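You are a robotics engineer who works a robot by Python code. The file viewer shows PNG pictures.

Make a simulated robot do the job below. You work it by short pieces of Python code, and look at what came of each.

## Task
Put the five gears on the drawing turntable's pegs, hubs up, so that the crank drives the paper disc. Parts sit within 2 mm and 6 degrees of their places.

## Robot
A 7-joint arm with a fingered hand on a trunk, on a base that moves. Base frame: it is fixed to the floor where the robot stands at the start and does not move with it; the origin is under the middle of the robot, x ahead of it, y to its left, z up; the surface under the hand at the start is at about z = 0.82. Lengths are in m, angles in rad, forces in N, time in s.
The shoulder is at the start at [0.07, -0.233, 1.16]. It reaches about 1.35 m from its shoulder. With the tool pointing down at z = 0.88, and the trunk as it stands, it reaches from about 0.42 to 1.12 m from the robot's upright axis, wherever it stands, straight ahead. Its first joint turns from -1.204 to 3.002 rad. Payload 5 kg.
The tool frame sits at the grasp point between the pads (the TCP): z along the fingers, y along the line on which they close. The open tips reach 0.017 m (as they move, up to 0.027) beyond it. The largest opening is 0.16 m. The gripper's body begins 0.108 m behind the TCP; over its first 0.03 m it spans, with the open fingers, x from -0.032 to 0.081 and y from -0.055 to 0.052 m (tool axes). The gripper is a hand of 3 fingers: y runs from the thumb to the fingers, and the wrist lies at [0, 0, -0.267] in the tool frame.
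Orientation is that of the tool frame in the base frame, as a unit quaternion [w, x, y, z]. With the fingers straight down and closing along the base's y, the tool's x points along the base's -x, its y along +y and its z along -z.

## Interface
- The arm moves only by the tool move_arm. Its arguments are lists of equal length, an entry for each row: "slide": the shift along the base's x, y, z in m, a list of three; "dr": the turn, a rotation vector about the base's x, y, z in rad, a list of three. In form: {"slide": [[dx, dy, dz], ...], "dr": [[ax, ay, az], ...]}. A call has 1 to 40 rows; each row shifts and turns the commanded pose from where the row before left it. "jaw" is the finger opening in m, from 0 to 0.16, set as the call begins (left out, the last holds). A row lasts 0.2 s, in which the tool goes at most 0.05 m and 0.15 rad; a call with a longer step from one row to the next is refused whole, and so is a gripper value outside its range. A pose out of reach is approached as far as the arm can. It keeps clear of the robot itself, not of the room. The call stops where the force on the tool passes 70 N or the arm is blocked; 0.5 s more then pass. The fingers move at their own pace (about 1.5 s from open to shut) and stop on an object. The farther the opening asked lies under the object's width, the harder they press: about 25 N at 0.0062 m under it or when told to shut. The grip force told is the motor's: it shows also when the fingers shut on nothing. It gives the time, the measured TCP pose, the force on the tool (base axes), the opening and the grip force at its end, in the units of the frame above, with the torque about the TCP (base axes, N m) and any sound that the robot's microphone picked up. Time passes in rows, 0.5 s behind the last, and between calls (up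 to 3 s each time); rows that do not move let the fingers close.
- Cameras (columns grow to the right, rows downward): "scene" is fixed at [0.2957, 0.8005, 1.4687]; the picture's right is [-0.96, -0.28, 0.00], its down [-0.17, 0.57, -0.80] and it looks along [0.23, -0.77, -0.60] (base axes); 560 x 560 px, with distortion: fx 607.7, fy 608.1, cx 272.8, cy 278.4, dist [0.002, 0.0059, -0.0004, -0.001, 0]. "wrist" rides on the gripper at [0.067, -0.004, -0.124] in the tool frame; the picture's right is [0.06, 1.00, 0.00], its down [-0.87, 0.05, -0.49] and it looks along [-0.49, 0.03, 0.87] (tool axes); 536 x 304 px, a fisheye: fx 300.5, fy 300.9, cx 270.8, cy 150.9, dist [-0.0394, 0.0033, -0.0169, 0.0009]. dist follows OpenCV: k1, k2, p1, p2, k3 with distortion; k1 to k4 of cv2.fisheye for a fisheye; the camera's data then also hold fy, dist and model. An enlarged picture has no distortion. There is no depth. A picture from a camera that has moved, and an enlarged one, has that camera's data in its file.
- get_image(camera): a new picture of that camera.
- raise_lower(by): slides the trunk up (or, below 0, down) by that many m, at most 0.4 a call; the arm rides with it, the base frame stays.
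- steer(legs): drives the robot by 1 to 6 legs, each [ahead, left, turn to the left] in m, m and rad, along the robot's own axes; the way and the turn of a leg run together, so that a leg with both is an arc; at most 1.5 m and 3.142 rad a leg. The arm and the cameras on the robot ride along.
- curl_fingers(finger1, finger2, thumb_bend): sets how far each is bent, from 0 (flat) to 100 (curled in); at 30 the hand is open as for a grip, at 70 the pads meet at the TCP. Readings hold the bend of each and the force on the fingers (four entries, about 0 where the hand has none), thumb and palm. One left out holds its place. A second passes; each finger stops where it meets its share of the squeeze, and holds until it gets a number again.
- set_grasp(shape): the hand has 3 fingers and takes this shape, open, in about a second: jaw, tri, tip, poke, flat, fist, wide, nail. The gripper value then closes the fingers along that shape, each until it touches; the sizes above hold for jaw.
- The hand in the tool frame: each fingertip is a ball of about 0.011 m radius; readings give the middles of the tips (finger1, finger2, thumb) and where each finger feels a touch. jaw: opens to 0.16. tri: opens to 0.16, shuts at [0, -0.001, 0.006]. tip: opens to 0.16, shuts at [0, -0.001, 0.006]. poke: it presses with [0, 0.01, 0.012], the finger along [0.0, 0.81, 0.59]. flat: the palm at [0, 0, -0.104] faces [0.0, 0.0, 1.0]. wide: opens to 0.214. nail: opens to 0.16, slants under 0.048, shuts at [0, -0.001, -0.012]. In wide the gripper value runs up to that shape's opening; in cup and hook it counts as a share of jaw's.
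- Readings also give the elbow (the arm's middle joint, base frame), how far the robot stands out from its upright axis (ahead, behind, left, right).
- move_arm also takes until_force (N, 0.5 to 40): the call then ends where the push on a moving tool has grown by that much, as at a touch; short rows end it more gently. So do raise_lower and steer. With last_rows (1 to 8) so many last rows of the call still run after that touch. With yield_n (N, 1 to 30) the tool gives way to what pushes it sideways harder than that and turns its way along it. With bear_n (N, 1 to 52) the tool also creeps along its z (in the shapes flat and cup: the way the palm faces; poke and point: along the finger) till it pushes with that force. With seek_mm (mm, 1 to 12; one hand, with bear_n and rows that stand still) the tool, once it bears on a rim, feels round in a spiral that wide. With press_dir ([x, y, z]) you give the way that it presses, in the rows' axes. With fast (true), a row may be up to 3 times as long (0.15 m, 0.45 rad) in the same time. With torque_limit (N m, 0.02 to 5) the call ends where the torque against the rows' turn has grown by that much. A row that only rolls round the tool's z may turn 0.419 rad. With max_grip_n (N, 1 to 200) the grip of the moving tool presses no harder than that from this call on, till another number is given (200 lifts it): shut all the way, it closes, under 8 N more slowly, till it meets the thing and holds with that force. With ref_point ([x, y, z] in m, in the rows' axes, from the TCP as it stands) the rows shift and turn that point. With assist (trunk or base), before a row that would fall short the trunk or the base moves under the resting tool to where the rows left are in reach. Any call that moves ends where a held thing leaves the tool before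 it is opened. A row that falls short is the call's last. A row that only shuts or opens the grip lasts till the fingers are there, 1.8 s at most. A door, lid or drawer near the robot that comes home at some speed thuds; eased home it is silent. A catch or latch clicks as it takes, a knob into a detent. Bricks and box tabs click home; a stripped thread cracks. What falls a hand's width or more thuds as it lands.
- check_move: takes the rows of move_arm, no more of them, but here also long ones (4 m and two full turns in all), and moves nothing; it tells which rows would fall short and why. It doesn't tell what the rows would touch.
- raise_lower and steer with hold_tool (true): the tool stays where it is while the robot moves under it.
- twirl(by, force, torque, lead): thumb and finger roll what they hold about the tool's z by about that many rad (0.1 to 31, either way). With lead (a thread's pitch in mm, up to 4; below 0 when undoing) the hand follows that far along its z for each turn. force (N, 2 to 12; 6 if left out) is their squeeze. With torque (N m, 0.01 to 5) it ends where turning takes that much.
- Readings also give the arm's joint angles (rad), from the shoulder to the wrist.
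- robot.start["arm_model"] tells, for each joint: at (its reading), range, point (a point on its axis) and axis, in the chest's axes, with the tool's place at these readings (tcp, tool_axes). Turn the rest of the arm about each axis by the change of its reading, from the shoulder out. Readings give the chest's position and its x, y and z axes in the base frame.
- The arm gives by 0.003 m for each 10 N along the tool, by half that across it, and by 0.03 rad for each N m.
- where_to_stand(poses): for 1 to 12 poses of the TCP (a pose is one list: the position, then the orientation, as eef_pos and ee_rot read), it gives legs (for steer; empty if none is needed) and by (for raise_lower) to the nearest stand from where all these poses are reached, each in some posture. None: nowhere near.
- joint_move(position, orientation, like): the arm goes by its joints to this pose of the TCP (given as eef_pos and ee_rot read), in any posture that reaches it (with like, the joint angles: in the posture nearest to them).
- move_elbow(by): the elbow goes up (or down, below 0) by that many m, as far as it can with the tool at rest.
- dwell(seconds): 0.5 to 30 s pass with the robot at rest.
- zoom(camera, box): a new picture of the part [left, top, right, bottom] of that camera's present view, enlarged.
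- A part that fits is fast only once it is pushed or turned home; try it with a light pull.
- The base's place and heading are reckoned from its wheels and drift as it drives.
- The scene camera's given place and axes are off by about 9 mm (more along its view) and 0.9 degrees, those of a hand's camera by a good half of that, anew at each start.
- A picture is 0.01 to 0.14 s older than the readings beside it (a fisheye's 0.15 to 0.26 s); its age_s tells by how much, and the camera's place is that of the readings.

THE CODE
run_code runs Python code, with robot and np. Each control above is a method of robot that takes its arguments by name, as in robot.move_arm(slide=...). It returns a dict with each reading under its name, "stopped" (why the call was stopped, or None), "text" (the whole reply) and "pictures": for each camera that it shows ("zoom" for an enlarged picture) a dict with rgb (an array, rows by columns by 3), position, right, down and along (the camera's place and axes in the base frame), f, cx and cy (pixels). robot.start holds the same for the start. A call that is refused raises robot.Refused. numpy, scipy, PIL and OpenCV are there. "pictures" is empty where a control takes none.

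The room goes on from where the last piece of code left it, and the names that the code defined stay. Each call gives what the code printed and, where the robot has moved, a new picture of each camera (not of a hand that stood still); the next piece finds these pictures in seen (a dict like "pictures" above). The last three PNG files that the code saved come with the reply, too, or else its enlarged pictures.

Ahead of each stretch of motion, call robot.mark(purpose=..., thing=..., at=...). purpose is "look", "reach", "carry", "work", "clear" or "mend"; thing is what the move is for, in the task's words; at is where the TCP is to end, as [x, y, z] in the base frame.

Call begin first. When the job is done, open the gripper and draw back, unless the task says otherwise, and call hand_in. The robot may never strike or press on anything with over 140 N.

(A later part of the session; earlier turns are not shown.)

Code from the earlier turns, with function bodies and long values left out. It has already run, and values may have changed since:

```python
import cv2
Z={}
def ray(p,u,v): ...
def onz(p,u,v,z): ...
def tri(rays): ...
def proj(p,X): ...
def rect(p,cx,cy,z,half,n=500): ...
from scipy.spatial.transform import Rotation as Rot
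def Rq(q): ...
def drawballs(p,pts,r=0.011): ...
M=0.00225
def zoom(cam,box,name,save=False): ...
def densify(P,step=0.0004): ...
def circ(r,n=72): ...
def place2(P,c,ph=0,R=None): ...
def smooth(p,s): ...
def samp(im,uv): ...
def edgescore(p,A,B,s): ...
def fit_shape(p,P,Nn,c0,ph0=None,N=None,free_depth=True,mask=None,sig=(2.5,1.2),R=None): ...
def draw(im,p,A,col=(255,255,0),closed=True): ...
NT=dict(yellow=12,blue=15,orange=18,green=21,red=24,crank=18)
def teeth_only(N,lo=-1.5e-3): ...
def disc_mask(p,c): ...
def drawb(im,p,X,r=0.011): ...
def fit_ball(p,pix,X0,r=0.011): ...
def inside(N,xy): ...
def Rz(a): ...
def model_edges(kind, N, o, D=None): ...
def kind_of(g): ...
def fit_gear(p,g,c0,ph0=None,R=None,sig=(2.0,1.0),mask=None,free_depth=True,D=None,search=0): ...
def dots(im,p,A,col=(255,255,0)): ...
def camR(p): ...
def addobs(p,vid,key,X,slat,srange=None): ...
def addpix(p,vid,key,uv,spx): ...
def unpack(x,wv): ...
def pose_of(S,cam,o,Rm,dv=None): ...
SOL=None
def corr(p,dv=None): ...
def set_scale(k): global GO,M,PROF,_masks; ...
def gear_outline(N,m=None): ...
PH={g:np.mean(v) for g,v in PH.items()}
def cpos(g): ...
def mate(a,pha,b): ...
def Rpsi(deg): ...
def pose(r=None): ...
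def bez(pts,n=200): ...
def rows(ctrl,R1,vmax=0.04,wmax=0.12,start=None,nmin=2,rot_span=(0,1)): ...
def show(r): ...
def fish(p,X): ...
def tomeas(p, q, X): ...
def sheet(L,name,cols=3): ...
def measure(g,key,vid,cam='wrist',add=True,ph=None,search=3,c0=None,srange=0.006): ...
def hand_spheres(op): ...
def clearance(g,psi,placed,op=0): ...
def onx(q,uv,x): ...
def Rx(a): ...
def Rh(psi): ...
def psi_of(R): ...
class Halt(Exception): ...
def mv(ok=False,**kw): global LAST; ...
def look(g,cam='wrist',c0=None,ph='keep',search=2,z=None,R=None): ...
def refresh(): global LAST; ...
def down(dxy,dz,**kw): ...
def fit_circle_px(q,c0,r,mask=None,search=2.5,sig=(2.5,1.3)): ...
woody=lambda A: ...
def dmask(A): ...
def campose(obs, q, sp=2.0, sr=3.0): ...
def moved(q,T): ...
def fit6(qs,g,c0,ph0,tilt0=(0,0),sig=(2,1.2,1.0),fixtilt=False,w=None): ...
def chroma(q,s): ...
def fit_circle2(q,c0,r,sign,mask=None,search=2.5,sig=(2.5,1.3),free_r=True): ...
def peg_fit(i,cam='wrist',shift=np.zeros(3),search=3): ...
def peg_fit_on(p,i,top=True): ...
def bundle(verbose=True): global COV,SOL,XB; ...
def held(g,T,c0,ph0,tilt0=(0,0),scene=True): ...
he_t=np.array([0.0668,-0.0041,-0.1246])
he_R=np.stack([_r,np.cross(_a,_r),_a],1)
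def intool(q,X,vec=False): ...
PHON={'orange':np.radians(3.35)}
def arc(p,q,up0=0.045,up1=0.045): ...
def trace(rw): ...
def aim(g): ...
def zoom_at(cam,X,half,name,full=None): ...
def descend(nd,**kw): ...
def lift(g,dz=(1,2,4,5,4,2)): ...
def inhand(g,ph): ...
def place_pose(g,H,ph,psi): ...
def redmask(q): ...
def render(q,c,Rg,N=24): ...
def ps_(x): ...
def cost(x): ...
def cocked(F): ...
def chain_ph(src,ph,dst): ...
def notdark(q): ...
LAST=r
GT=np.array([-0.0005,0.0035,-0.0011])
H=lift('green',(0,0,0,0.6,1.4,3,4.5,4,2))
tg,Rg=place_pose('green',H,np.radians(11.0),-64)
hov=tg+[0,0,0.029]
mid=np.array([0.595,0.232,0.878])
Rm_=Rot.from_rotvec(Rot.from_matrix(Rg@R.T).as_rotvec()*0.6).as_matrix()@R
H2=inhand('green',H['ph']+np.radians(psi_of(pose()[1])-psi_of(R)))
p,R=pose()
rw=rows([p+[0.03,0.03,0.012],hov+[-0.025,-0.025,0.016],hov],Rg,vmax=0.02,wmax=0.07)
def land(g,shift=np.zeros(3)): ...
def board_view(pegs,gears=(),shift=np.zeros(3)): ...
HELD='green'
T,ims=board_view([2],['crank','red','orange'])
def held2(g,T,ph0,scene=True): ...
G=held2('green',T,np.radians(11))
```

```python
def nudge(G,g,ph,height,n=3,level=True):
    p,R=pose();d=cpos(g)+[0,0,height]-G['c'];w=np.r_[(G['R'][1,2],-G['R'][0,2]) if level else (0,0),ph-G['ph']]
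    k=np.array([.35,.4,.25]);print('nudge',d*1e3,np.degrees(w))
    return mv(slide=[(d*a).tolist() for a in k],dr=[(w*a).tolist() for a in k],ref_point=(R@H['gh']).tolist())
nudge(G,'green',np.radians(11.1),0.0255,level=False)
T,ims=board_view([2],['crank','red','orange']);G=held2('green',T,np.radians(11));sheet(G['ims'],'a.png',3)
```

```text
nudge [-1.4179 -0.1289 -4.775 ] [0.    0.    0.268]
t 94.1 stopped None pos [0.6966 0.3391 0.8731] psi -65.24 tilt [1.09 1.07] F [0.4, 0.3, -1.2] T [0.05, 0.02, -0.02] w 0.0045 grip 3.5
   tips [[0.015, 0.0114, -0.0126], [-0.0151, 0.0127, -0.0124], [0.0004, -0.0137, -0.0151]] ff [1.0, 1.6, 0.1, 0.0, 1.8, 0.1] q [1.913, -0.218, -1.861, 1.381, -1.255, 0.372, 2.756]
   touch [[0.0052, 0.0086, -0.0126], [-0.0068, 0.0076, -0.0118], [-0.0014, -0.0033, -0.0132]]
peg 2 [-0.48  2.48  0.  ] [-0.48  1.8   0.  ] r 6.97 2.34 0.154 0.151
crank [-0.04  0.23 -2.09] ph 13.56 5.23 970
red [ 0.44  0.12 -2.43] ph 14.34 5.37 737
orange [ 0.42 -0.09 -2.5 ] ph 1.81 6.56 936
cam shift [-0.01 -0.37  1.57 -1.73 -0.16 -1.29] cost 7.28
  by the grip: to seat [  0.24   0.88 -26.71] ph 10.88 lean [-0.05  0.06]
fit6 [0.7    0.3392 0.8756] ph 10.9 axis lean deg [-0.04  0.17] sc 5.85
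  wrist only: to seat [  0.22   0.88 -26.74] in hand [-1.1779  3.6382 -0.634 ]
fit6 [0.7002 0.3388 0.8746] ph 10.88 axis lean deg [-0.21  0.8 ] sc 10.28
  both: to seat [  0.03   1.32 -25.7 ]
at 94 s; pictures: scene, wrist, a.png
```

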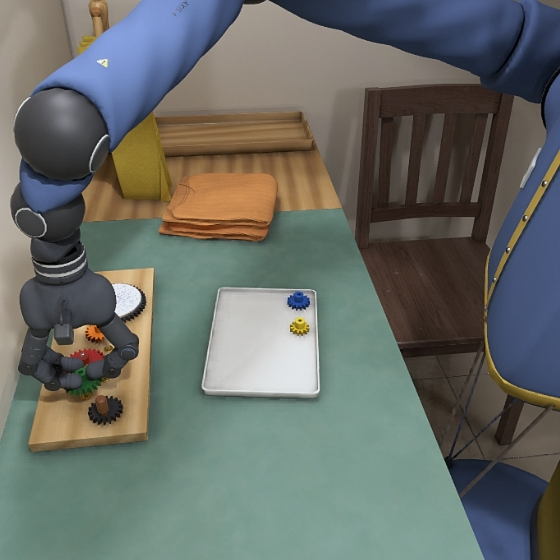

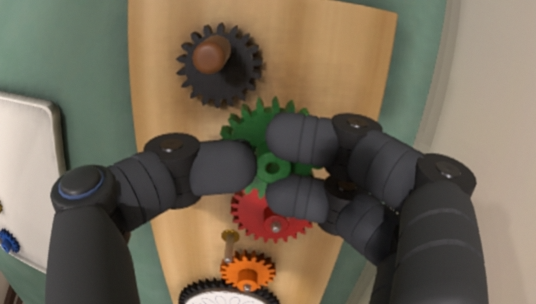

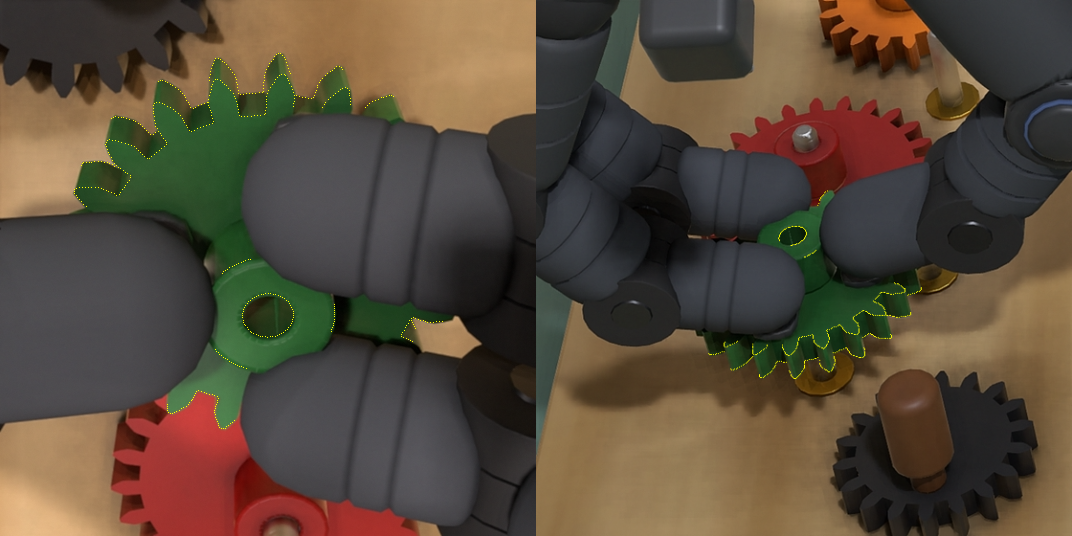

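```python
dz=np.array([0.3,1,1.2,1.2,1.6,2.2,2.6,2.6,2,1.3])*1e-3;print(dz.sum())
sl=[[0,0,-z] for z in dz];sl[0][:2]=[0.00015,0.00095]
r=mv(ok=True,slide=sl,dr=[[0,0,0]]*len(sl),until_force=3)
T,ims=board_view([2],['crank','red','orange']);G=held2('green',T,np.radians(11));sheet(G['ims'],'a.png',3)
```

```text
0.016
t 96.4 stopped None pos [0.6962 0.3415 0.8592] psi -65.34 tilt [1.09 1.07] F [2.3, -0.3, 0.1] T [0.02, 0.03, -0.02] w 0.0034 grip 0.4
   tips [[0.0151, 0.0105, -0.0097], [-0.015, 0.0134, -0.0114], [-0.0004, -0.0138, -0.0133]] ff [0.8, 3.2, 0.0, 0.0, 0.8, 0.0] q [1.899, -0.223, -1.876, 1.382, -1.237, 0.361, 2.763]
   touch [[0.0063, 0.0093, -0.0119], [-0.0079, 0.0077, -0.0089], [-0.0009, -0.0028, -0.0123]]
peg 2 [-0.35  3.2   0.  ] [-0.35  2.58  0.  ] r 6.94 2.28 0.151 0.147
crank [ 0.18 -0.05 -2.58] ph 13.66 5.21 923
red [ 0.76  0.03 -2.94] ph 14.47 5.38 937
orange [ 0.78  0.17 -2.8 ] ph 1.91 6.73 958
cam shift [-0.25 -0.23  2.1  -1.87 -0.45 -3.42] cost 8.52
  by the grip: to seat [  0.93   0.25 -11.47] ph 10.86 lean [-0.05  0.1 ]
fit6 [0.7002 0.34   0.8599] ph 9.37 axis lean deg [-2.16 -0.45] sc 5.19
  wrist only: to seat [  0.04   0.08 -11.01] in hand [-1.3864  4.4919 -0.1247]
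fit6 [0.7006 0.3395 0.858 ] ph 8.92 axis lean deg [-2.87  1.7 ] sc 8.07
  both: to seat [-0.43  0.63 -9.17]
at 96 s; pictures: scene, wrist, a.png
```

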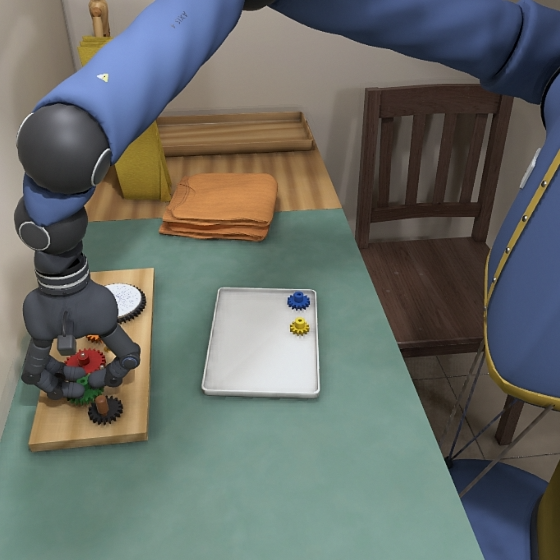

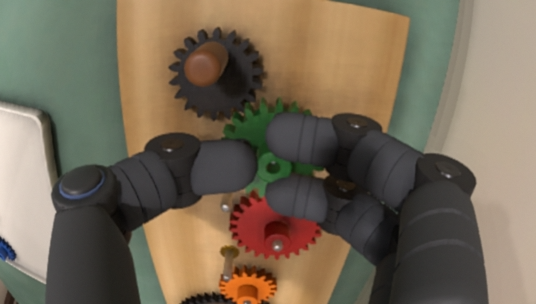

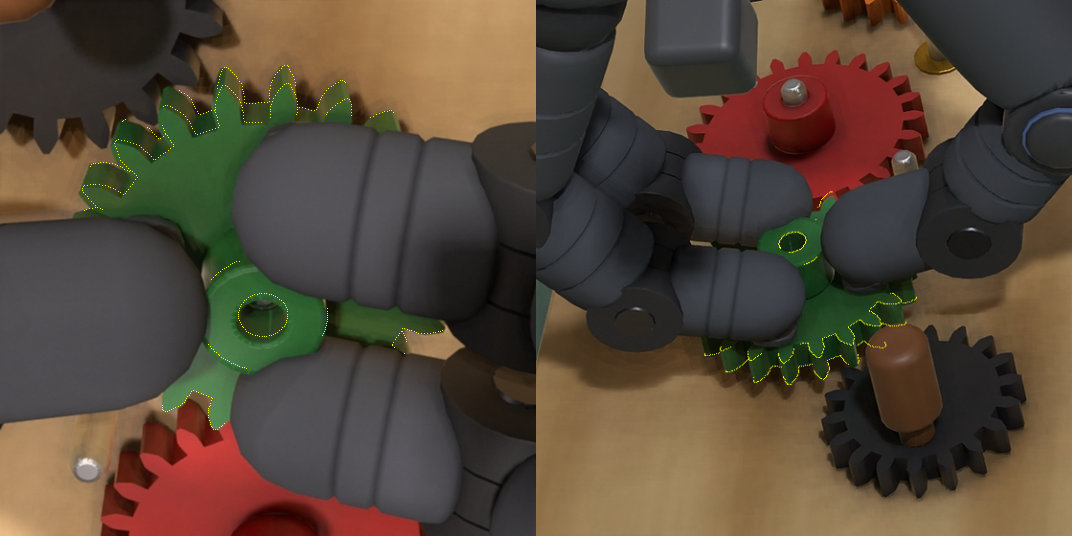

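```python
def multi(qs,g,c,ph,dzs=(-2,0,2),dphs=(-2,0,2),lean=(0,0)):
    out=[]
    import io,contextlib
    for dz in dzs:
        for dp in dphs:
            with contextlib.redirect_stdout(io.StringIO()): out.append(fit6(qs,g,c+[0,0,dz*1e-3],ph+np.radians(dp),lean,sig=(2.5,1.2)))
    out.sort(key=lambda r:-r['sc'])
    for r in out[:3]: print(round(r['sc'],2),'to seat',((cpos(g)-r['c'])*1e3).round(2),'ph',np.degrees(r['ph']).round(2),'lean',np.degrees(r['R'][:2,2]).round(2))
    return out[0]
qw=moved(corr(Z['gw']),T);qs=corr(Z['gs'])
a=multi([qw],'green',cpos('green')+[0,0,0.009],np.radians(9.5),lean=(0,-0.03));print(intool(qw,a['c'])*1e3)
b=multi([qs],'green',cpos('green')+[0,0,0.009],np.radians(9.5),lean=(0,-0.03))
sheet(a['ims']+b['ims']+[Z['gw']['rgb'],Z['gs']['rgb']],'a.png',2)
```

```text
5.37 to seat [  0.05   0.08 -11.03] ph 9.36 lean [-2.15 -0.43]
5.36 to seat [  0.04   0.07 -11.03] ph 9.37 lean [-2.16 -0.45]
5.36 to seat [  0.05   0.07 -11.04] ph 9.37 lean [-2.16 -0.44]
[-1.3824  4.4869 -0.1408]
4.74 to seat [  0.56  -0.7  -10.25] ph 8.69 lean [-1.76  0.39]
4.74 to seat [  0.53  -0.65 -10.2 ] ph 8.69 lean [-1.76  0.39]
4.74 to seat [  0.58  -0.71 -10.27] ph 8.68 lean [-1.74  0.4 ]
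at 96 s; pictures: a.png
```

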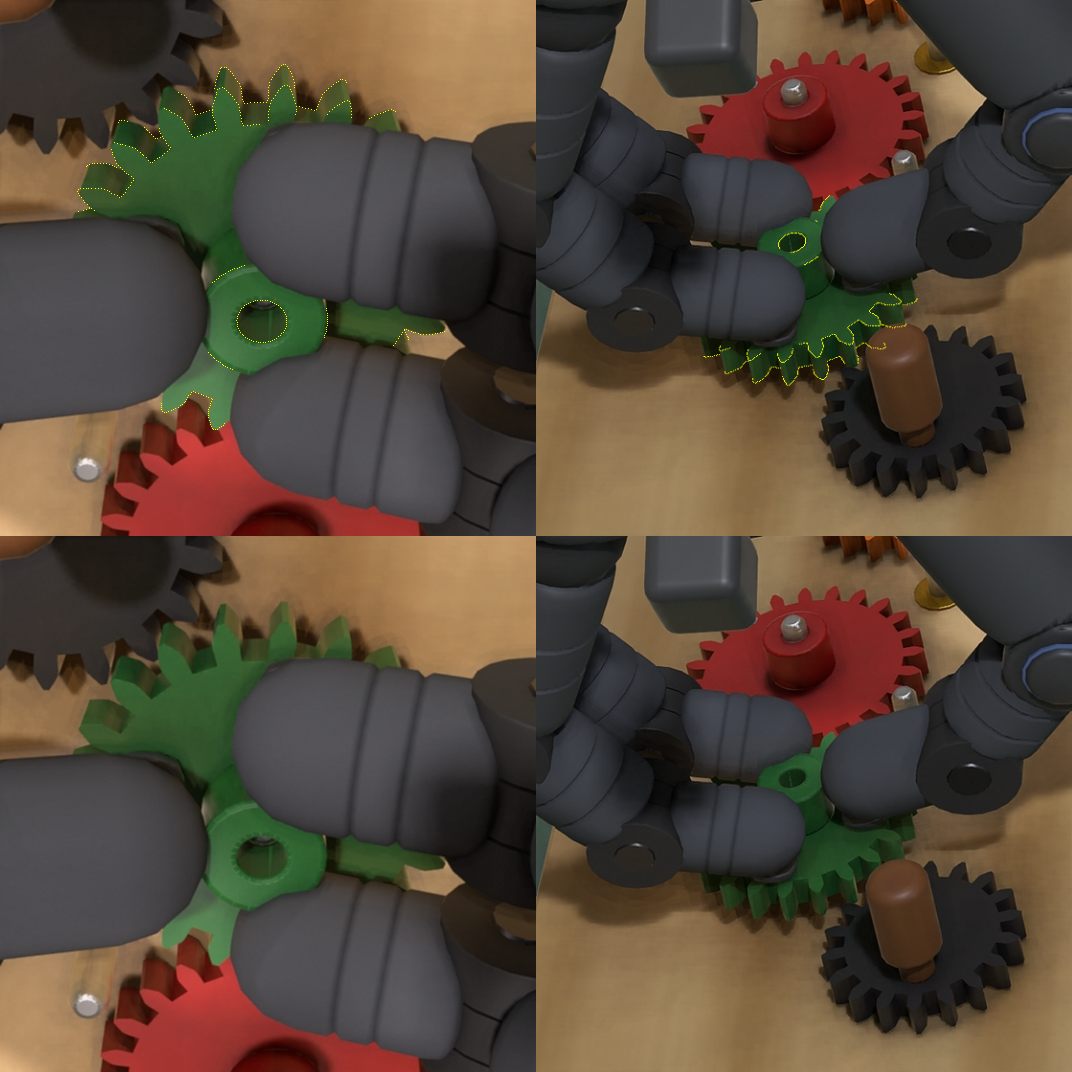

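```python
p,R=pose();a_=np.radians(1.0)
r=mv(ok=True,slide=[[0.0006,0.00015,0],[0.0004,0.0001,0]],dr=[[0,0,a_/2]]*2,ref_point=(R@H['gh']).tolist(),jaw=0.0,max_grip_n=4)
T,ims=board_view([2],['crank','red','orange']);G=held2('green',T,np.radians(11),scene=False);sheet(G['ims'],'a.png',3)
```

```text
t 97.2 stopped None pos [0.6972 0.3413 0.857 ] psi -64.16 tilt [0.77 1.01] F [-0.7, -3.7, 0.9] T [0.03, -0.03, 0.0] w 0.0028 grip 3.9
   tips [[0.0154, 0.0104, -0.0123], [-0.0151, 0.0117, -0.0114], [0.0004, -0.0138, -0.0132]] ff [0.7, 3.4, 0.1, 0.0, 3.1, 0.0] q [1.899, -0.223, -1.88, 1.377, -1.234, 0.367, 2.74]
   touch [[0.0064, 0.0077, -0.012], [-0.0075, 0.0072, -0.0083], [-0.0008, -0.0031, -0.0137]]
peg 2 [0.18 2.44 0.  ] [0.28 1.67 0.  ] r 6.98 2.3 0.151 0.146
crank [ 0.08 -0.03 -1.66] ph 13.85 5.23 917
red [ 0.92  0.22 -2.11] ph 14.65 5.54 968
orange [ 1.19  0.18 -2.17] ph 2.14 6.92 984
cam shift [-0.22 -0.33  1.28 -1.78 -0.69 -6.22] cost 8.26
  by the grip: to seat [ 0.28 -0.11 -9.74] ph 11.8 lean [0.15 0.03]
fit6 [0.7003 0.34   0.8575] ph 9.59 axis lean deg [-0.76  0.68] sc 5.22
  wrist only: to seat [-0.12  0.05 -8.63] in hand [-1.4928  3.881   0.5183]
at 97 s; pictures: scene, wrist, a.png
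```

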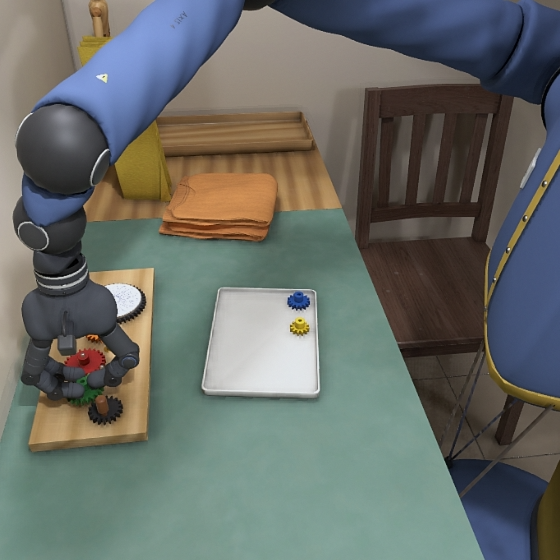

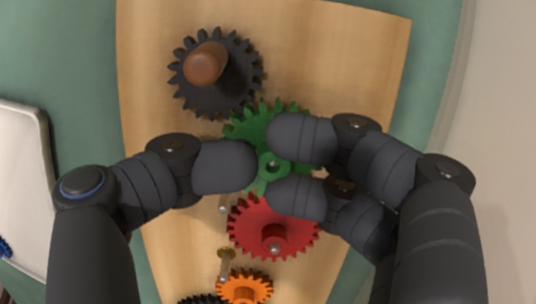

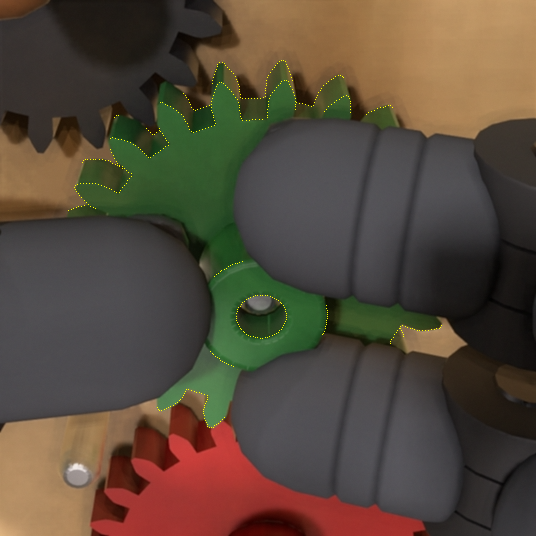

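```python
p,R=pose();a_=np.radians(1.5)
r=mv(ok=True,slide=[[-0.00005,-0.0004,0.0002],[-0.00005,-0.0003,0.0001]],dr=[[0,0,a_/2]]*2,ref_point=(R@H['gh']).tolist())
T,ims=board_view([2],['crank','red','orange']);G=held2('green',T,np.radians(11),scene=False);sheet(G['ims'],'a.png',3)
```

```text
t 97.8 stopped None pos [0.697  0.3409 0.8575] psi -62.82 tilt [0.78 1.27] F [0.6, -1.0, -0.2] T [0.03, 0.01, -0.02] w 0.0028 grip 3.2
   tips [[0.0154, 0.0104, -0.0123], [-0.0151, 0.0117, -0.0114], [-0.0002, -0.0131, -0.014]] ff [1.4, 2.3, 0.0, 0.0, 2.5, 0.1] q [1.901, -0.222, -1.88, 1.381, -1.232, 0.368, 2.719]
   touch [[0.0062, 0.0083, -0.0116], [-0.0071, 0.0081, -0.0116], [-0.0013, -0.0027, -0.0122]]
peg 2 [2.53 0.18 0.  ] [ 2.81 -0.96  0.  ] r 7.06 2.34 0.152 0.147
crank [ 0.42 -1.12 -0.01] ph 14.55 5.11 910
red [ 2.16 -0.06 -0.5 ] ph 0.37 5.38 975
orange [ 3.19  0.44 -0.14] ph 2.89 6.84 962
cam shift [ -0.77   0.27  -0.39  -1.06  -0.65 -18.14] cost 11.63
  by the grip: to seat [ 0.27  0.04 -9.4 ] ph 12.4 lean [ 0.26 -0.  ]
fit6 [0.7004 0.3401 0.8572] ph 10.34 axis lean deg [-0.72  0.5 ] sc 5.39
  wrist only: to seat [-0.18  0.03 -8.36] in hand [-1.3723  3.9925  0.4407]
at 98 s; pictures: scene, wrist, a.png
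```

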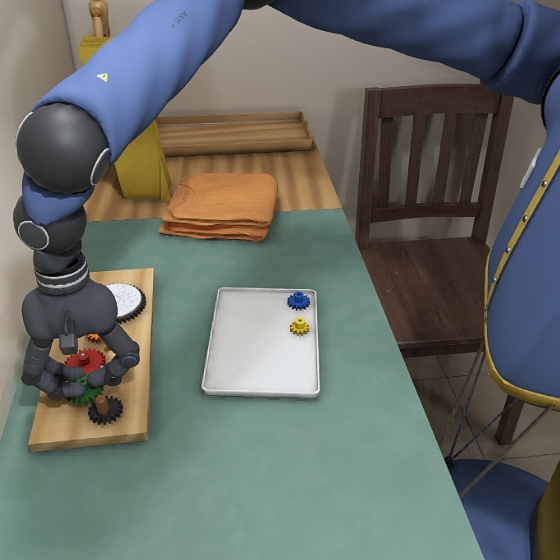

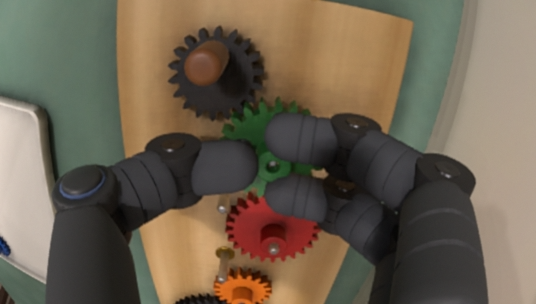

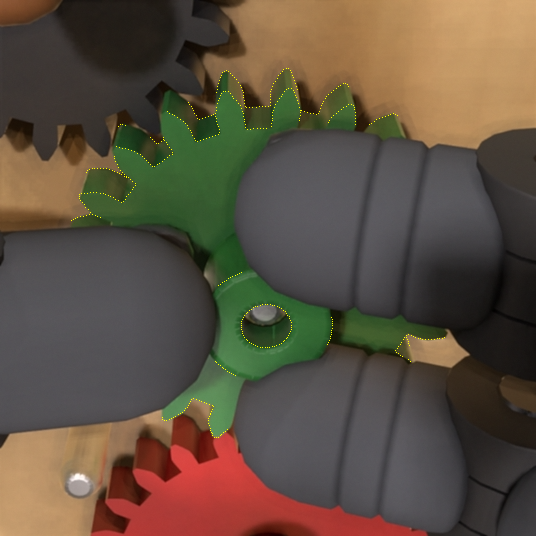

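```python
p,R=pose()
dz=np.array([0,0.6,0.9,1.1,1.4,1.5,1.3,0.9,0.6])*1e-3;print(dz.sum())
dr=[[0,0,0] for z in dz];dr[0]=[0,0,np.radians(0.55)]
r=mv(ok=True,slide=[[0,0,-z] for z in dz],dr=dr,ref_point=(R@H['gh']).tolist(),until_force=3)
T,ims=board_view([2],['crank','red','orange']);G=held2('green',T,np.radians(11),scene=False)
sheet(G['ims']+[zoom_at('scene',cpos('green'),0.03,'tmp')['rgb']],'a.png',3)
```

```text
0.0083
t 99.8 stopped None pos [0.6976 0.3408 0.8493] psi -62.16 tilt [0.65 1.08] F [-1.8, 1.4, 1.5] T [0.0, 0.0, 0.07] w 0.0029 grip 2.7
   tips [[0.0154, 0.0104, -0.0123], [-0.0152, 0.0119, -0.0128], [-0.0002, -0.0131, -0.014]] ff [2.3, 1.6, 0.0, 0.1, 2.7, 0.0] q [1.89, -0.223, -1.887, 1.377, -1.227, 0.361, 2.707]
   touch [[0.007, 0.0082, -0.0118], [-0.007, 0.0075, -0.0119], [-0.0015, -0.0028, -0.0132]]
peg 2 [-0.1   2.86  0.  ] [0.07 1.96 0.  ] r 7.01 2.3 0.149 0.145
crank [ 0.11  1.07 -1.13] ph 13.24 4.92 867
red [ 0.68  0.97 -1.7 ] ph 14.42 5.78 1060
orange [ 0.63  0.98 -1.66] ph 1.92 6.54 943
cam shift [-0.17 -1.26  0.87 -1.49 -0.78 -2.45] cost 8.03
  by the grip: to seat [-0.19  0.82 -2.62] ph 13.88 lean [0.31 0.02]
fit6 [0.7003 0.3399 0.8506] ph 12.42 axis lean deg [ 0.33 -0.89] sc 5.32
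  wrist only: to seat [-0.06  0.22 -1.79] in hand [-0.5849  3.7666  0.2341]
at 100 s; pictures: scene, wrist, a.png
```

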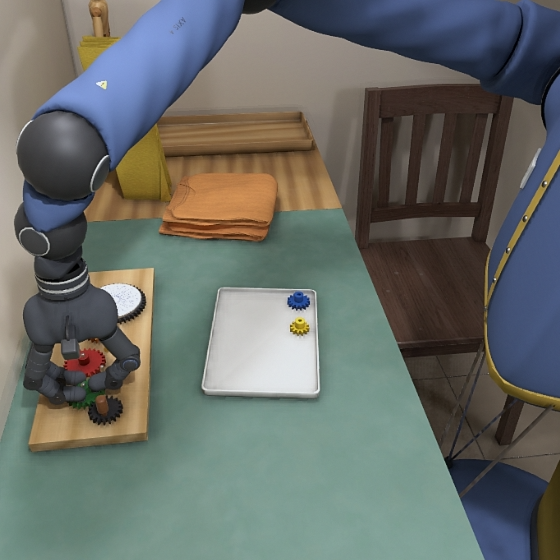

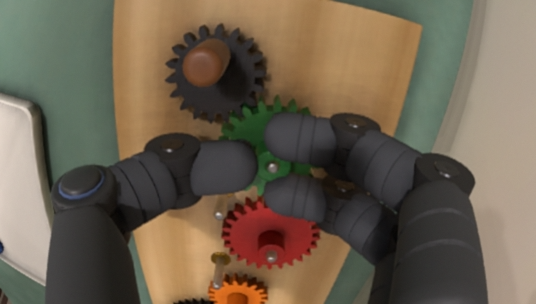

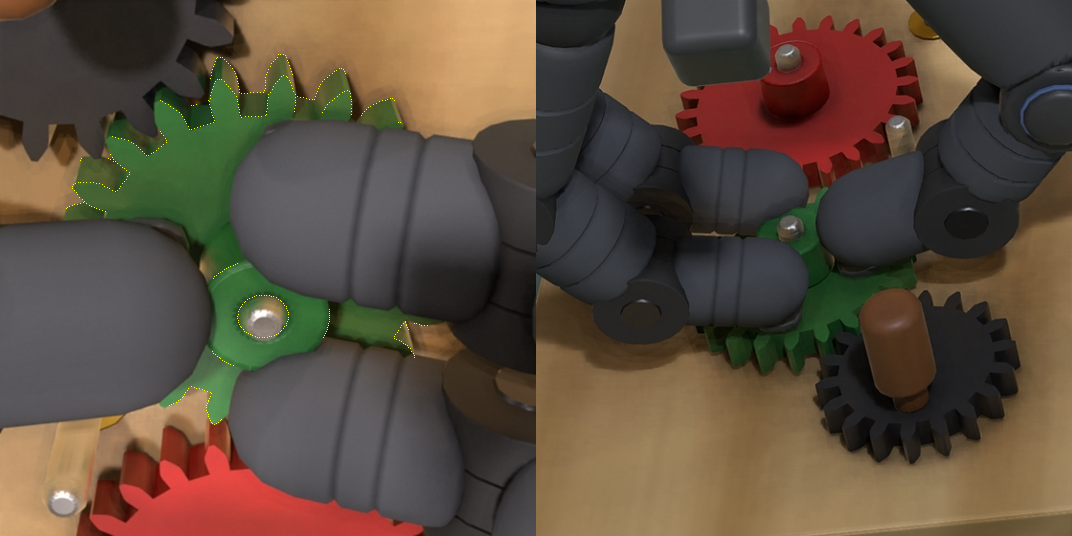

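```python
p,R=pose();a_=np.radians(-1.3)
r=mv(ok=True,slide=[[-0.00025,0.0003,-0.0008],[0,0,-0.0007]],dr=[[0,0,a_/2]]*2,ref_point=(R@H['gh']).tolist())
T,ims=board_view([2],['crank','red','orange']);G=held2('green',T,np.radians(11),scene=False)
sheet(G['ims']+[zoom_at('scene',cpos('green'),0.03,'tmp')['rgb']],'a.png',3)
```

```text
t 100.7 stopped None pos [0.6972 0.3399 0.8494] psi -63.18 tilt [0.66 1.07] F [0.5, -1.8, -0.1] T [-0.01, -0.02, -0.01] w 0.0033 grip 3.1
   tips [[0.0154, 0.0104, -0.0123], [-0.0152, 0.0119, -0.0128], [-0.0002, -0.0131, -0.014]] ff [1.2, 2.6, 0.0, 0.0, 2.6, 0.1] q [1.887, -0.223, -1.883, 1.377, -1.23, 0.358, 2.723]
   touch [[0.0064, 0.0077, -0.0122], [-0.0069, 0.0072, -0.0126], [-0.0011, -0.0031, -0.0134]]
peg 2 [0.27 1.66 0.  ] [0.53 0.52 0.  ] r 7.06 2.32 0.148 0.144
crank [ 0.05  0.99 -0.35] ph 13.2 5.02 899
red [ 0.64  0.95 -0.67] ph 14.43 5.78 1073
orange [ 0.57  1.22 -0.34] ph 1.94 6.86 967
cam shift [-0.11 -1.22 -0.06 -0.54 -0.29 -2.65] cost 7.26
  by the grip: to seat [-0.38  0.31 -0.44] ph 12.88 lean [0.35 0.03]
fit6 [0.7005 0.3401 0.8487] ph 11.35 axis lean deg [ 0.09 -0.2 ] sc 5.03
  wrist only: to seat [-0.33  0.01  0.2 ] in hand [-0.8889  3.6881  0.0348]
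at 101 s; pictures: scene, wrist, a.png
```

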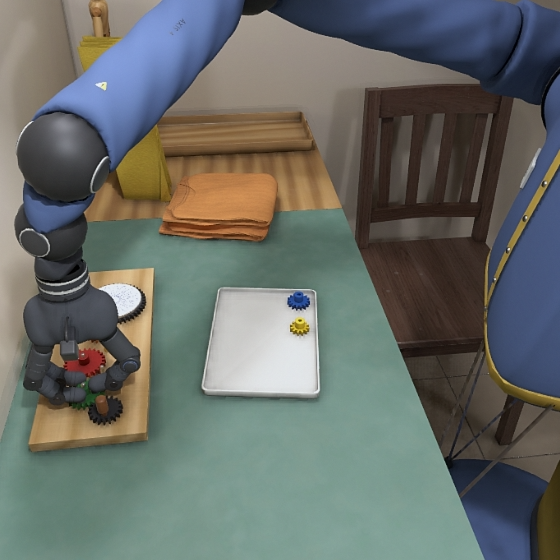

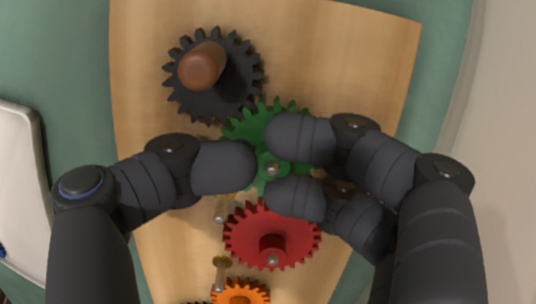

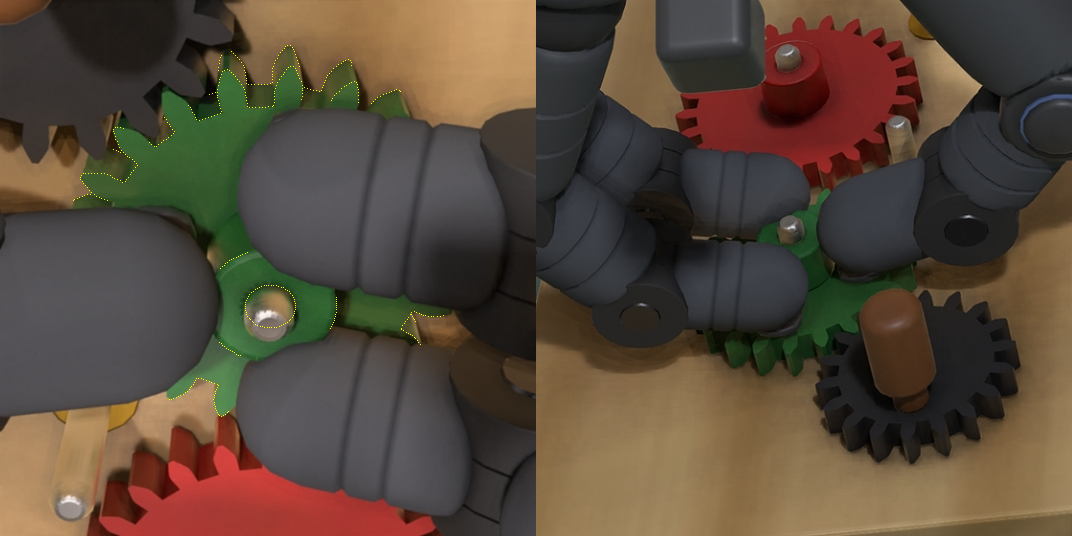

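```python
p,R=pose();robot.mark(purpose='clear',thing='green gear',at=(p+[0,0,0.05]).tolist())
r=mv(slide=[[0,0,0],[0,0,0.0005],[0,0,0.0007]],dr=[[0,0,0]]*3,jaw=0.015)
T,ims=board_view([2],['crank','red','orange'])
q=moved(corr(zoom_at('wrist',cpos('green'),0.036,'gw')),T);a=fit6([q],'green',cpos('green'),np.radians(11));print((a['c']-cpos('green'))*1e3)
print('green from red',chain_ph('red',PHON['red'],'green'));sheet(a['ims'],'a.png')
```

```text
t 101.9 stopped None pos [0.6965 0.3408 0.8497] psi -63.18 tilt [0.66 1.07] F [0.2, -0.7, 0.8] T [0.01, -0.03, -0.02] w 0.0133 grip 0.1
   tips [[0.0153, 0.0174, -0.0121], [-0.0149, 0.0179, -0.0121], [0.0001, -0.0202, -0.013]] ff [0.1, 0.0, 0.1, 0.0, 0.1, 0.0] q [1.888, -0.223, -1.883, 1.377, -1.23, 0.36, 2.723]
peg 2 [0.9  0.69 0.  ] [ 1.25 -0.57  0.  ] r 7.1 2.34 0.148 0.144
crank [0.37 0.73 0.26] ph 13.17 5.03 871
red [ 1.01  0.67 -0.21] ph 14.51 5.68 1178
orange [0.98 1.04 0.3 ] ph 2.07 6.72 969
cam shift [-0.43 -0.97 -0.62 -0.03 -0.48 -3.37] cost 7.29
fit6 [0.7004 0.3402 0.8485] ph 12.97 axis lean deg [ 0.13 -0.15] sc 5.09
[ 0.1668  0.0689 -0.3339]
green from red 10.709765649316404
at 102 s; pictures: scene, wrist, a.png
```

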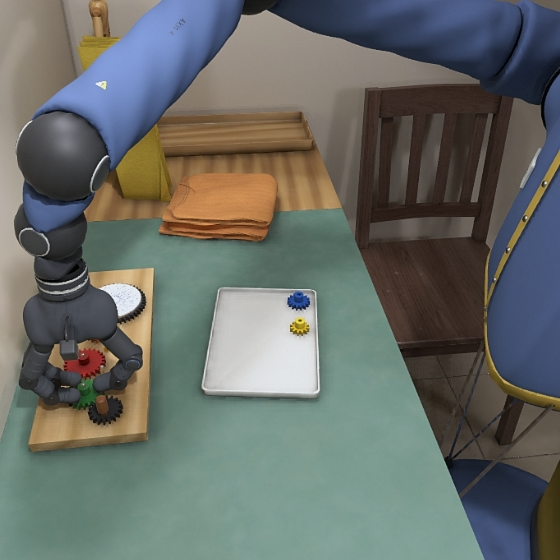

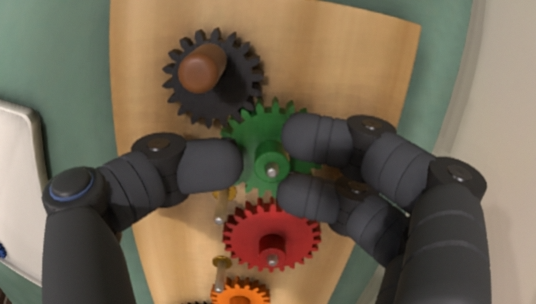

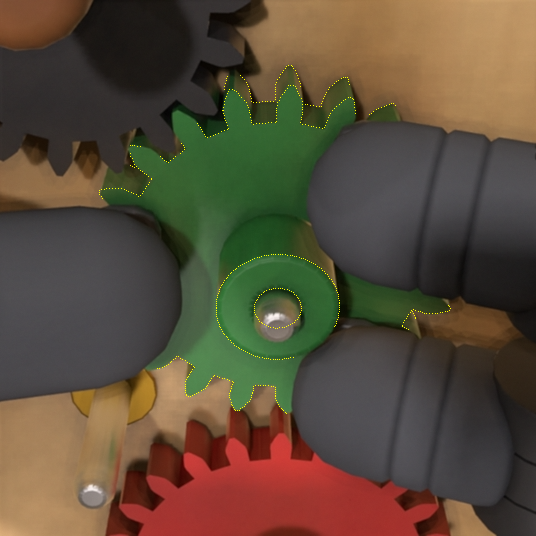

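```python
v=intool(q,a['c']);print(v*1e3);p,R=pose()
robot.mark(purpose='work',thing='green gear',at=(p-[0,0,0.002]).tolist())
dzn=v[2]+0.0009+0.0004;a_=np.radians(-2.2)
r=mv(ok=True,slide=[[0,0,-dzn*0.6],[0,0,-dzn*0.4],[0,0,0],[0,0,0],[0,0,0]],dr=[[0,0,0]]*3+[[0,0,a_/2]]*2,ref_point=(R@v).tolist())
def phase_now(g,pegs,gears):
    T,ims=board_view(pegs,gears)
    q=moved(corr(zoom_at('wrist',cpos(g),NT[g]*M/2+0.012,'gw')),T);a=fit6([q],g,cpos(g),PHON[g]);print((a['c']-cpos(g))*1e3,'tool',intool(q,a['c'])*1e3);sheet(a['ims'],'a.png');a['v']=intool(q,a['c']);return a
PHON['green']=np.radians(11);PH['crank']=np.radians(13.2);a=phase_now('green',[2],['crank','red','orange'])
```

```text
[-1.6537  3.5455  0.6065]
t 103.4 stopped None pos [0.6971 0.3406 0.8479] psi -65.66 tilt [0.59 1.12] F [0.3, 0.6, 1.6] T [0.01, 0.0, -0.01] w 0.0134 grip 0.1
   tips [[0.0153, 0.0174, -0.0121], [-0.0149, 0.0179, -0.0121], [-0.0001, -0.019, -0.0128]] ff [0.3, 0.2, 0.1, 0.0, 0.8, 0.0] q [1.881, -0.223, -1.878, 1.372, -1.239, 0.354, 2.759]
   touch [None, None, [-0.0022, -0.0166, -0.0006]]
peg 2 [-0.7   0.18  0.  ] [-0.45 -0.92  0.  ] r 7.06 2.31 0.145 0.143
crank [-0.78 -0.64 -0.49] ph 13.07 4.89 871
red [-0.26 -0.82 -0.96] ph 14.39 5.68 1153
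orange [-0.39 -0.54 -0.6 ] ph 1.93 6.87 943
cam shift [ 0.73  0.43  0.1  -0.55 -0.59 -1.84] cost 7.24
fit6 [0.7004 0.3399 0.8485] ph 12.34 axis lean deg [-0.89 -0.67] sc 5.16
[ 0.1841 -0.1359 -0.3077] tool [-1.5378  3.0017 -0.5263]
at 103 s; pictures: scene, wrist, a.png
```

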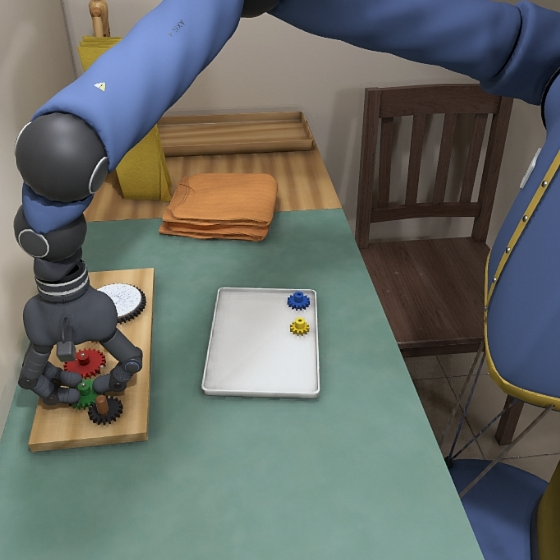

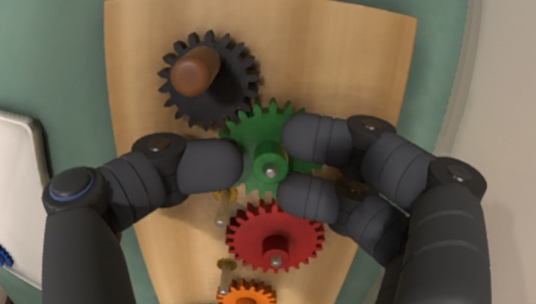

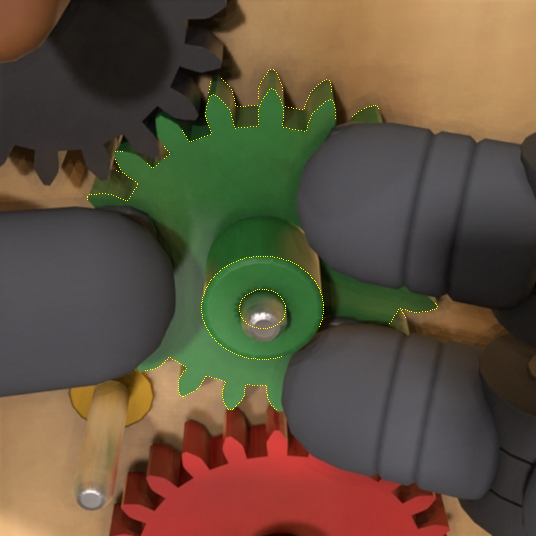

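```python
p,R=pose();d=R@np.array([-0.0009,-0.0003,0]);d[2]=0.0007
r=mv(ok=True,slide=[d.tolist()]+[[0,0,0]]*4,dr=[[0,0,0]]*5,jaw=0.004,max_grip_n=3)
a=phase_now('green',[2],['crank','red','orange'])
```

```text
t 104.5 stopped None pos [0.6957 0.3409 0.8485] psi -65.66 tilt [0.68 1.06] F [0.2, 0.7, -0.1] T [-0.01, 0.02, -0.01] w 0.0072 grip 3.0
   tips [[0.0153, 0.0138, -0.0123], [-0.0151, 0.0139, -0.0123], [0.0001, -0.0134, -0.014]] ff [0.3, 0.4, 0.0, 0.0, 0.7, 0.1] q [1.881, -0.223, -1.876, 1.374, -1.239, 0.353, 2.759]
   touch [None, [-0.007, 0.0091, -0.0119], [-0.0022, -0.0044, -0.0135]]
peg 2 [0.44 1.33 0.  ] [0.71 0.16 0.  ] r 7.07 2.33 0.146 0.145
crank [ 0.21  0.79 -0.03] ph 13.06 4.86 865
red [ 0.77  0.65 -0.66] ph 14.46 5.55 1065
orange [ 0.67  0.81 -0.45] ph 1.99 6.66 959
cam shift [-0.27 -0.96 -0.17 -1.02 -0.84 -2.35] cost 7.36
fit6 [0.7003 0.3398 0.8495] ph 12.73 axis lean deg [-0.34 -0.43] sc 5.26
[ 0.1263 -0.2415  0.6453] tool [-1.1727  3.5251 -0.9729]
at 105 s; pictures: scene, wrist, a.png
```

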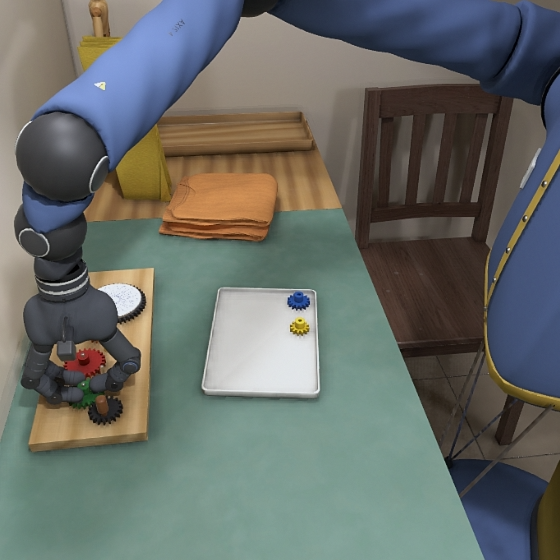

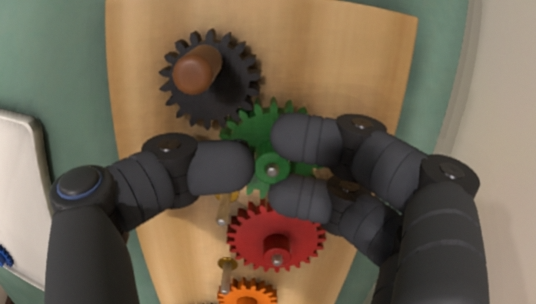

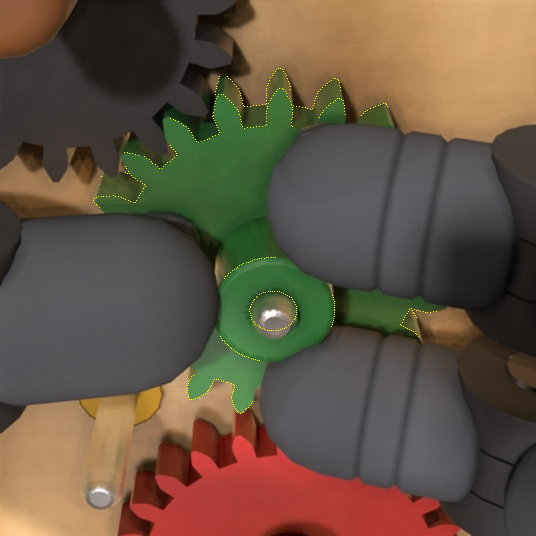

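```python
p,R=pose();a_=np.radians(-2.0)
r=mv(ok=True,slide=[[0,0,0]]*2,dr=[[0,0,a_/2]]*2,ref_point=(R@a['v']).tolist())
a=phase_now('green',[2],['crank','red','orange'])
```

```text
t 105.4 stopped None pos [0.6961 0.3408 0.8488] psi -67.72 tilt [0.83 1.24] F [-1.1, 0.8, -0.5] T [0.0, -0.03, -0.01] w 0.0068 grip 3.4
   tips [[0.0153, 0.0138, -0.0123], [-0.0151, 0.0139, -0.0123], [0.0001, -0.0134, -0.014]] ff [0.8, 0.2, 0.0, 0.1, 0.9, 0.1] q [1.878, -0.22, -1.871, 1.375, -1.246, 0.344, 2.794]
   touch [[0.0068, 0.0081, -0.0119], None, [-0.0013, -0.0033, -0.0129]]
peg 2 [-0.55  1.49  0.  ] [-0.31  0.41  0.  ] r 7.05 2.32 0.146 0.144
crank [-0.1   0.75 -0.49] ph 12.56 5.17 871
red [ 0.12  0.22 -1.12] ph 14.18 5.63 1044
orange [-0.24  0.17 -1.04] ph 1.72 6.85 972
cam shift [ 0.12 -0.73  0.25 -0.91 -0.9   2.31] cost 7.87
fit6 [0.7006 0.34   0.8487] ph 13.42 axis lean deg [ 0.26 -0.46] sc 4.75
[ 0.3463 -0.0839 -0.1898] tool [-0.678   3.099  -0.6085]
at 105 s; pictures: scene, wrist, a.png
```

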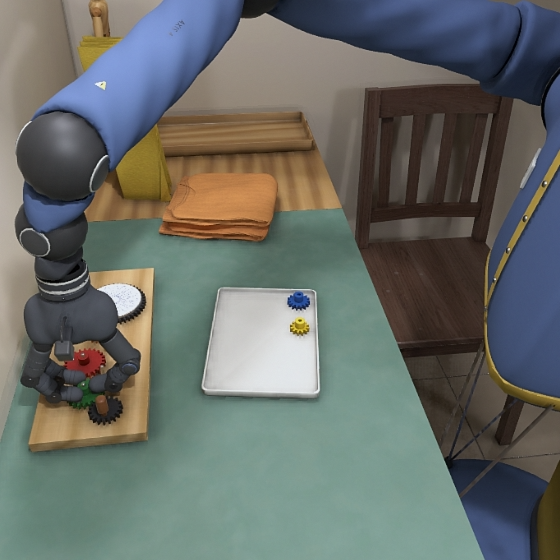

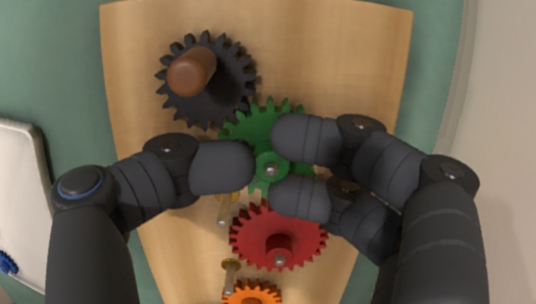

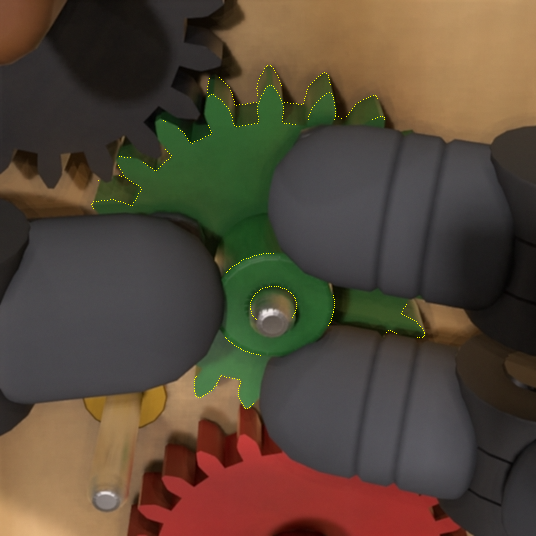

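```python
p,R=pose();a_=np.radians(-1.2);d=R@np.array([0.0005,0,0]);d[2]=0
r=mv(ok=True,slide=[[0,0,0],[0,0,0],(d/2).tolist(),(d/2).tolist()],dr=[[0,0,0]]*2+[[0,0,a_/2]]*2,ref_point=(R@a['v']).tolist(),jaw=0.0,max_grip_n=4)
print('force in tool',pose()[1].T@np.array(r['wrist_force']))
a=phase_now('green',[2],['crank','red','orange'])
```

```text
t 106.5 stopped None pos [0.6958 0.3412 0.8481] psi -68.64 tilt [0.84 1.23] F [-0.2, 0.2, -0.9] T [0.0, 0.0, -0.01] w 0.0068 grip 3.1
   tips [[0.0153, 0.0138, -0.0123], [-0.0151, 0.0139, -0.0123], [0.0001, -0.0134, -0.014]] ff [0.6, 0.4, 0.0, 0.0, 0.6, 0.0] q [1.874, -0.222, -1.868, 1.372, -1.25, 0.344, 2.808]
   touch [[0.006, 0.0095, -0.0125], [-0.0073, 0.0077, -0.0128], [-0.0013, -0.0042, -0.0121]]
force in tool [ 0.2459 -0.1328  0.9011]
peg 2 [-0.86  2.08  0.  ] [-0.68  0.97  0.  ] r 7.08 2.3 0.144 0.144
crank [-0.08  1.49 -0.68] ph 11.85 5.05 870
red [-0.12  0.76 -1.15] ph 13.97 5.49 1017
orange [-0.76  1.05 -0.64] ph 1.48 6.93 939
cam shift [ 0.16 -1.38  0.31 -0.16 -0.2   5.39] cost 8.33
fit6 [0.7003 0.34   0.8491] ph 13.34 axis lean deg [ 0.47 -1.65] sc 5.06
[ 0.0633 -0.0582  0.2687] tool [-0.3522  3.4276 -0.7338]
at 107 s; pictures: scene, wrist, a.png
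```

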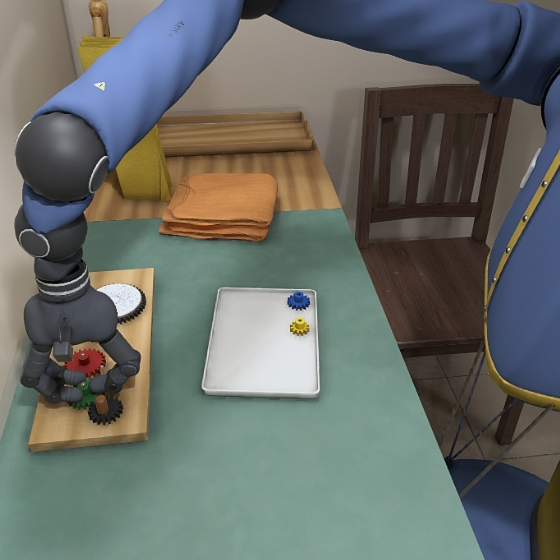

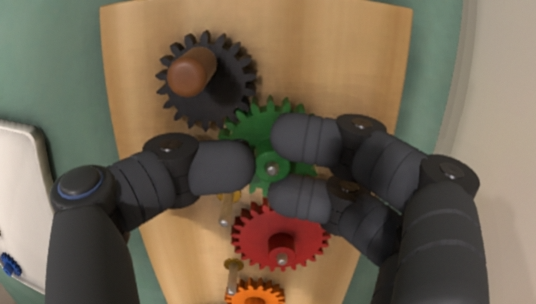

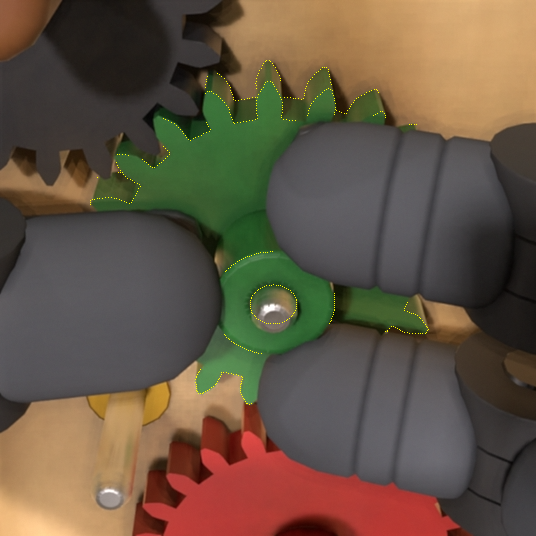

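```python
p,R=pose();a_=np.radians(-2.6)
r=mv(ok=True,slide=[[0,0,0]]*7,dr=[[0,0,0]]*5+[[0,0,a_/2]]*2,ref_point=(R@a['v']).tolist(),max_grip_n=6.5)
print('force in tool',pose()[1].T@np.array(r['wrist_force']))
PH['crank']=np.radians(12.5);a=phase_now('green',[2],['crank','red','orange']);ff=LAST['finger forces'];print('after release about',np.degrees(a['ph'])+1.3*(ff[1]-ff[0]))
```

```text
t 108.4 stopped None pos [0.6957 0.341  0.8488] psi -71.44 tilt [0.64 1.09] F [-0.1, 0.2, 0.0] T [0.01, 0.0, 0.02] w 0.0062 grip 4.8
   tips [[0.0153, 0.0138, -0.0123], [-0.0148, 0.0132, -0.0121], [0.0001, -0.0134, -0.014]] ff [1.0, 0.4, 0.0, 0.0, 1.3, 0.1] q [1.876, -0.222, -1.871, 1.372, -1.246, 0.347, 2.857]
   touch [[0.0066, 0.0087, -0.0124], [-0.0072, 0.008, -0.0122], [-0.0018, -0.0028, -0.0132]]
force in tool [ 0.2214 -0.0312  0.0027]
peg 2 [0.65 0.61 0.  ] [ 0.95 -0.74  0.  ] r 7.1 2.37 0.145 0.145
crank [0.28 0.76 0.63] ph 13.07 4.92 877
red [0.78 0.62 0.03] ph 14.44 5.49 959
orange [ 0.8   0.44 -0.1 ] ph 1.91 6.8 927
cam shift [-0.34 -0.89 -0.75 -1.24 -0.89 -1.97] cost 7.49
fit6 [0.7002 0.34   0.8494] ph 10.68 axis lean deg [ 0.73 -1.3 ] sc 4.98
[-0.0375 -0.1071  0.4978] tool [-0.5595  3.5468 -0.7251]
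after release about 9.895178015266318
at 108 s; pictures: scene, wrist, a.png
```

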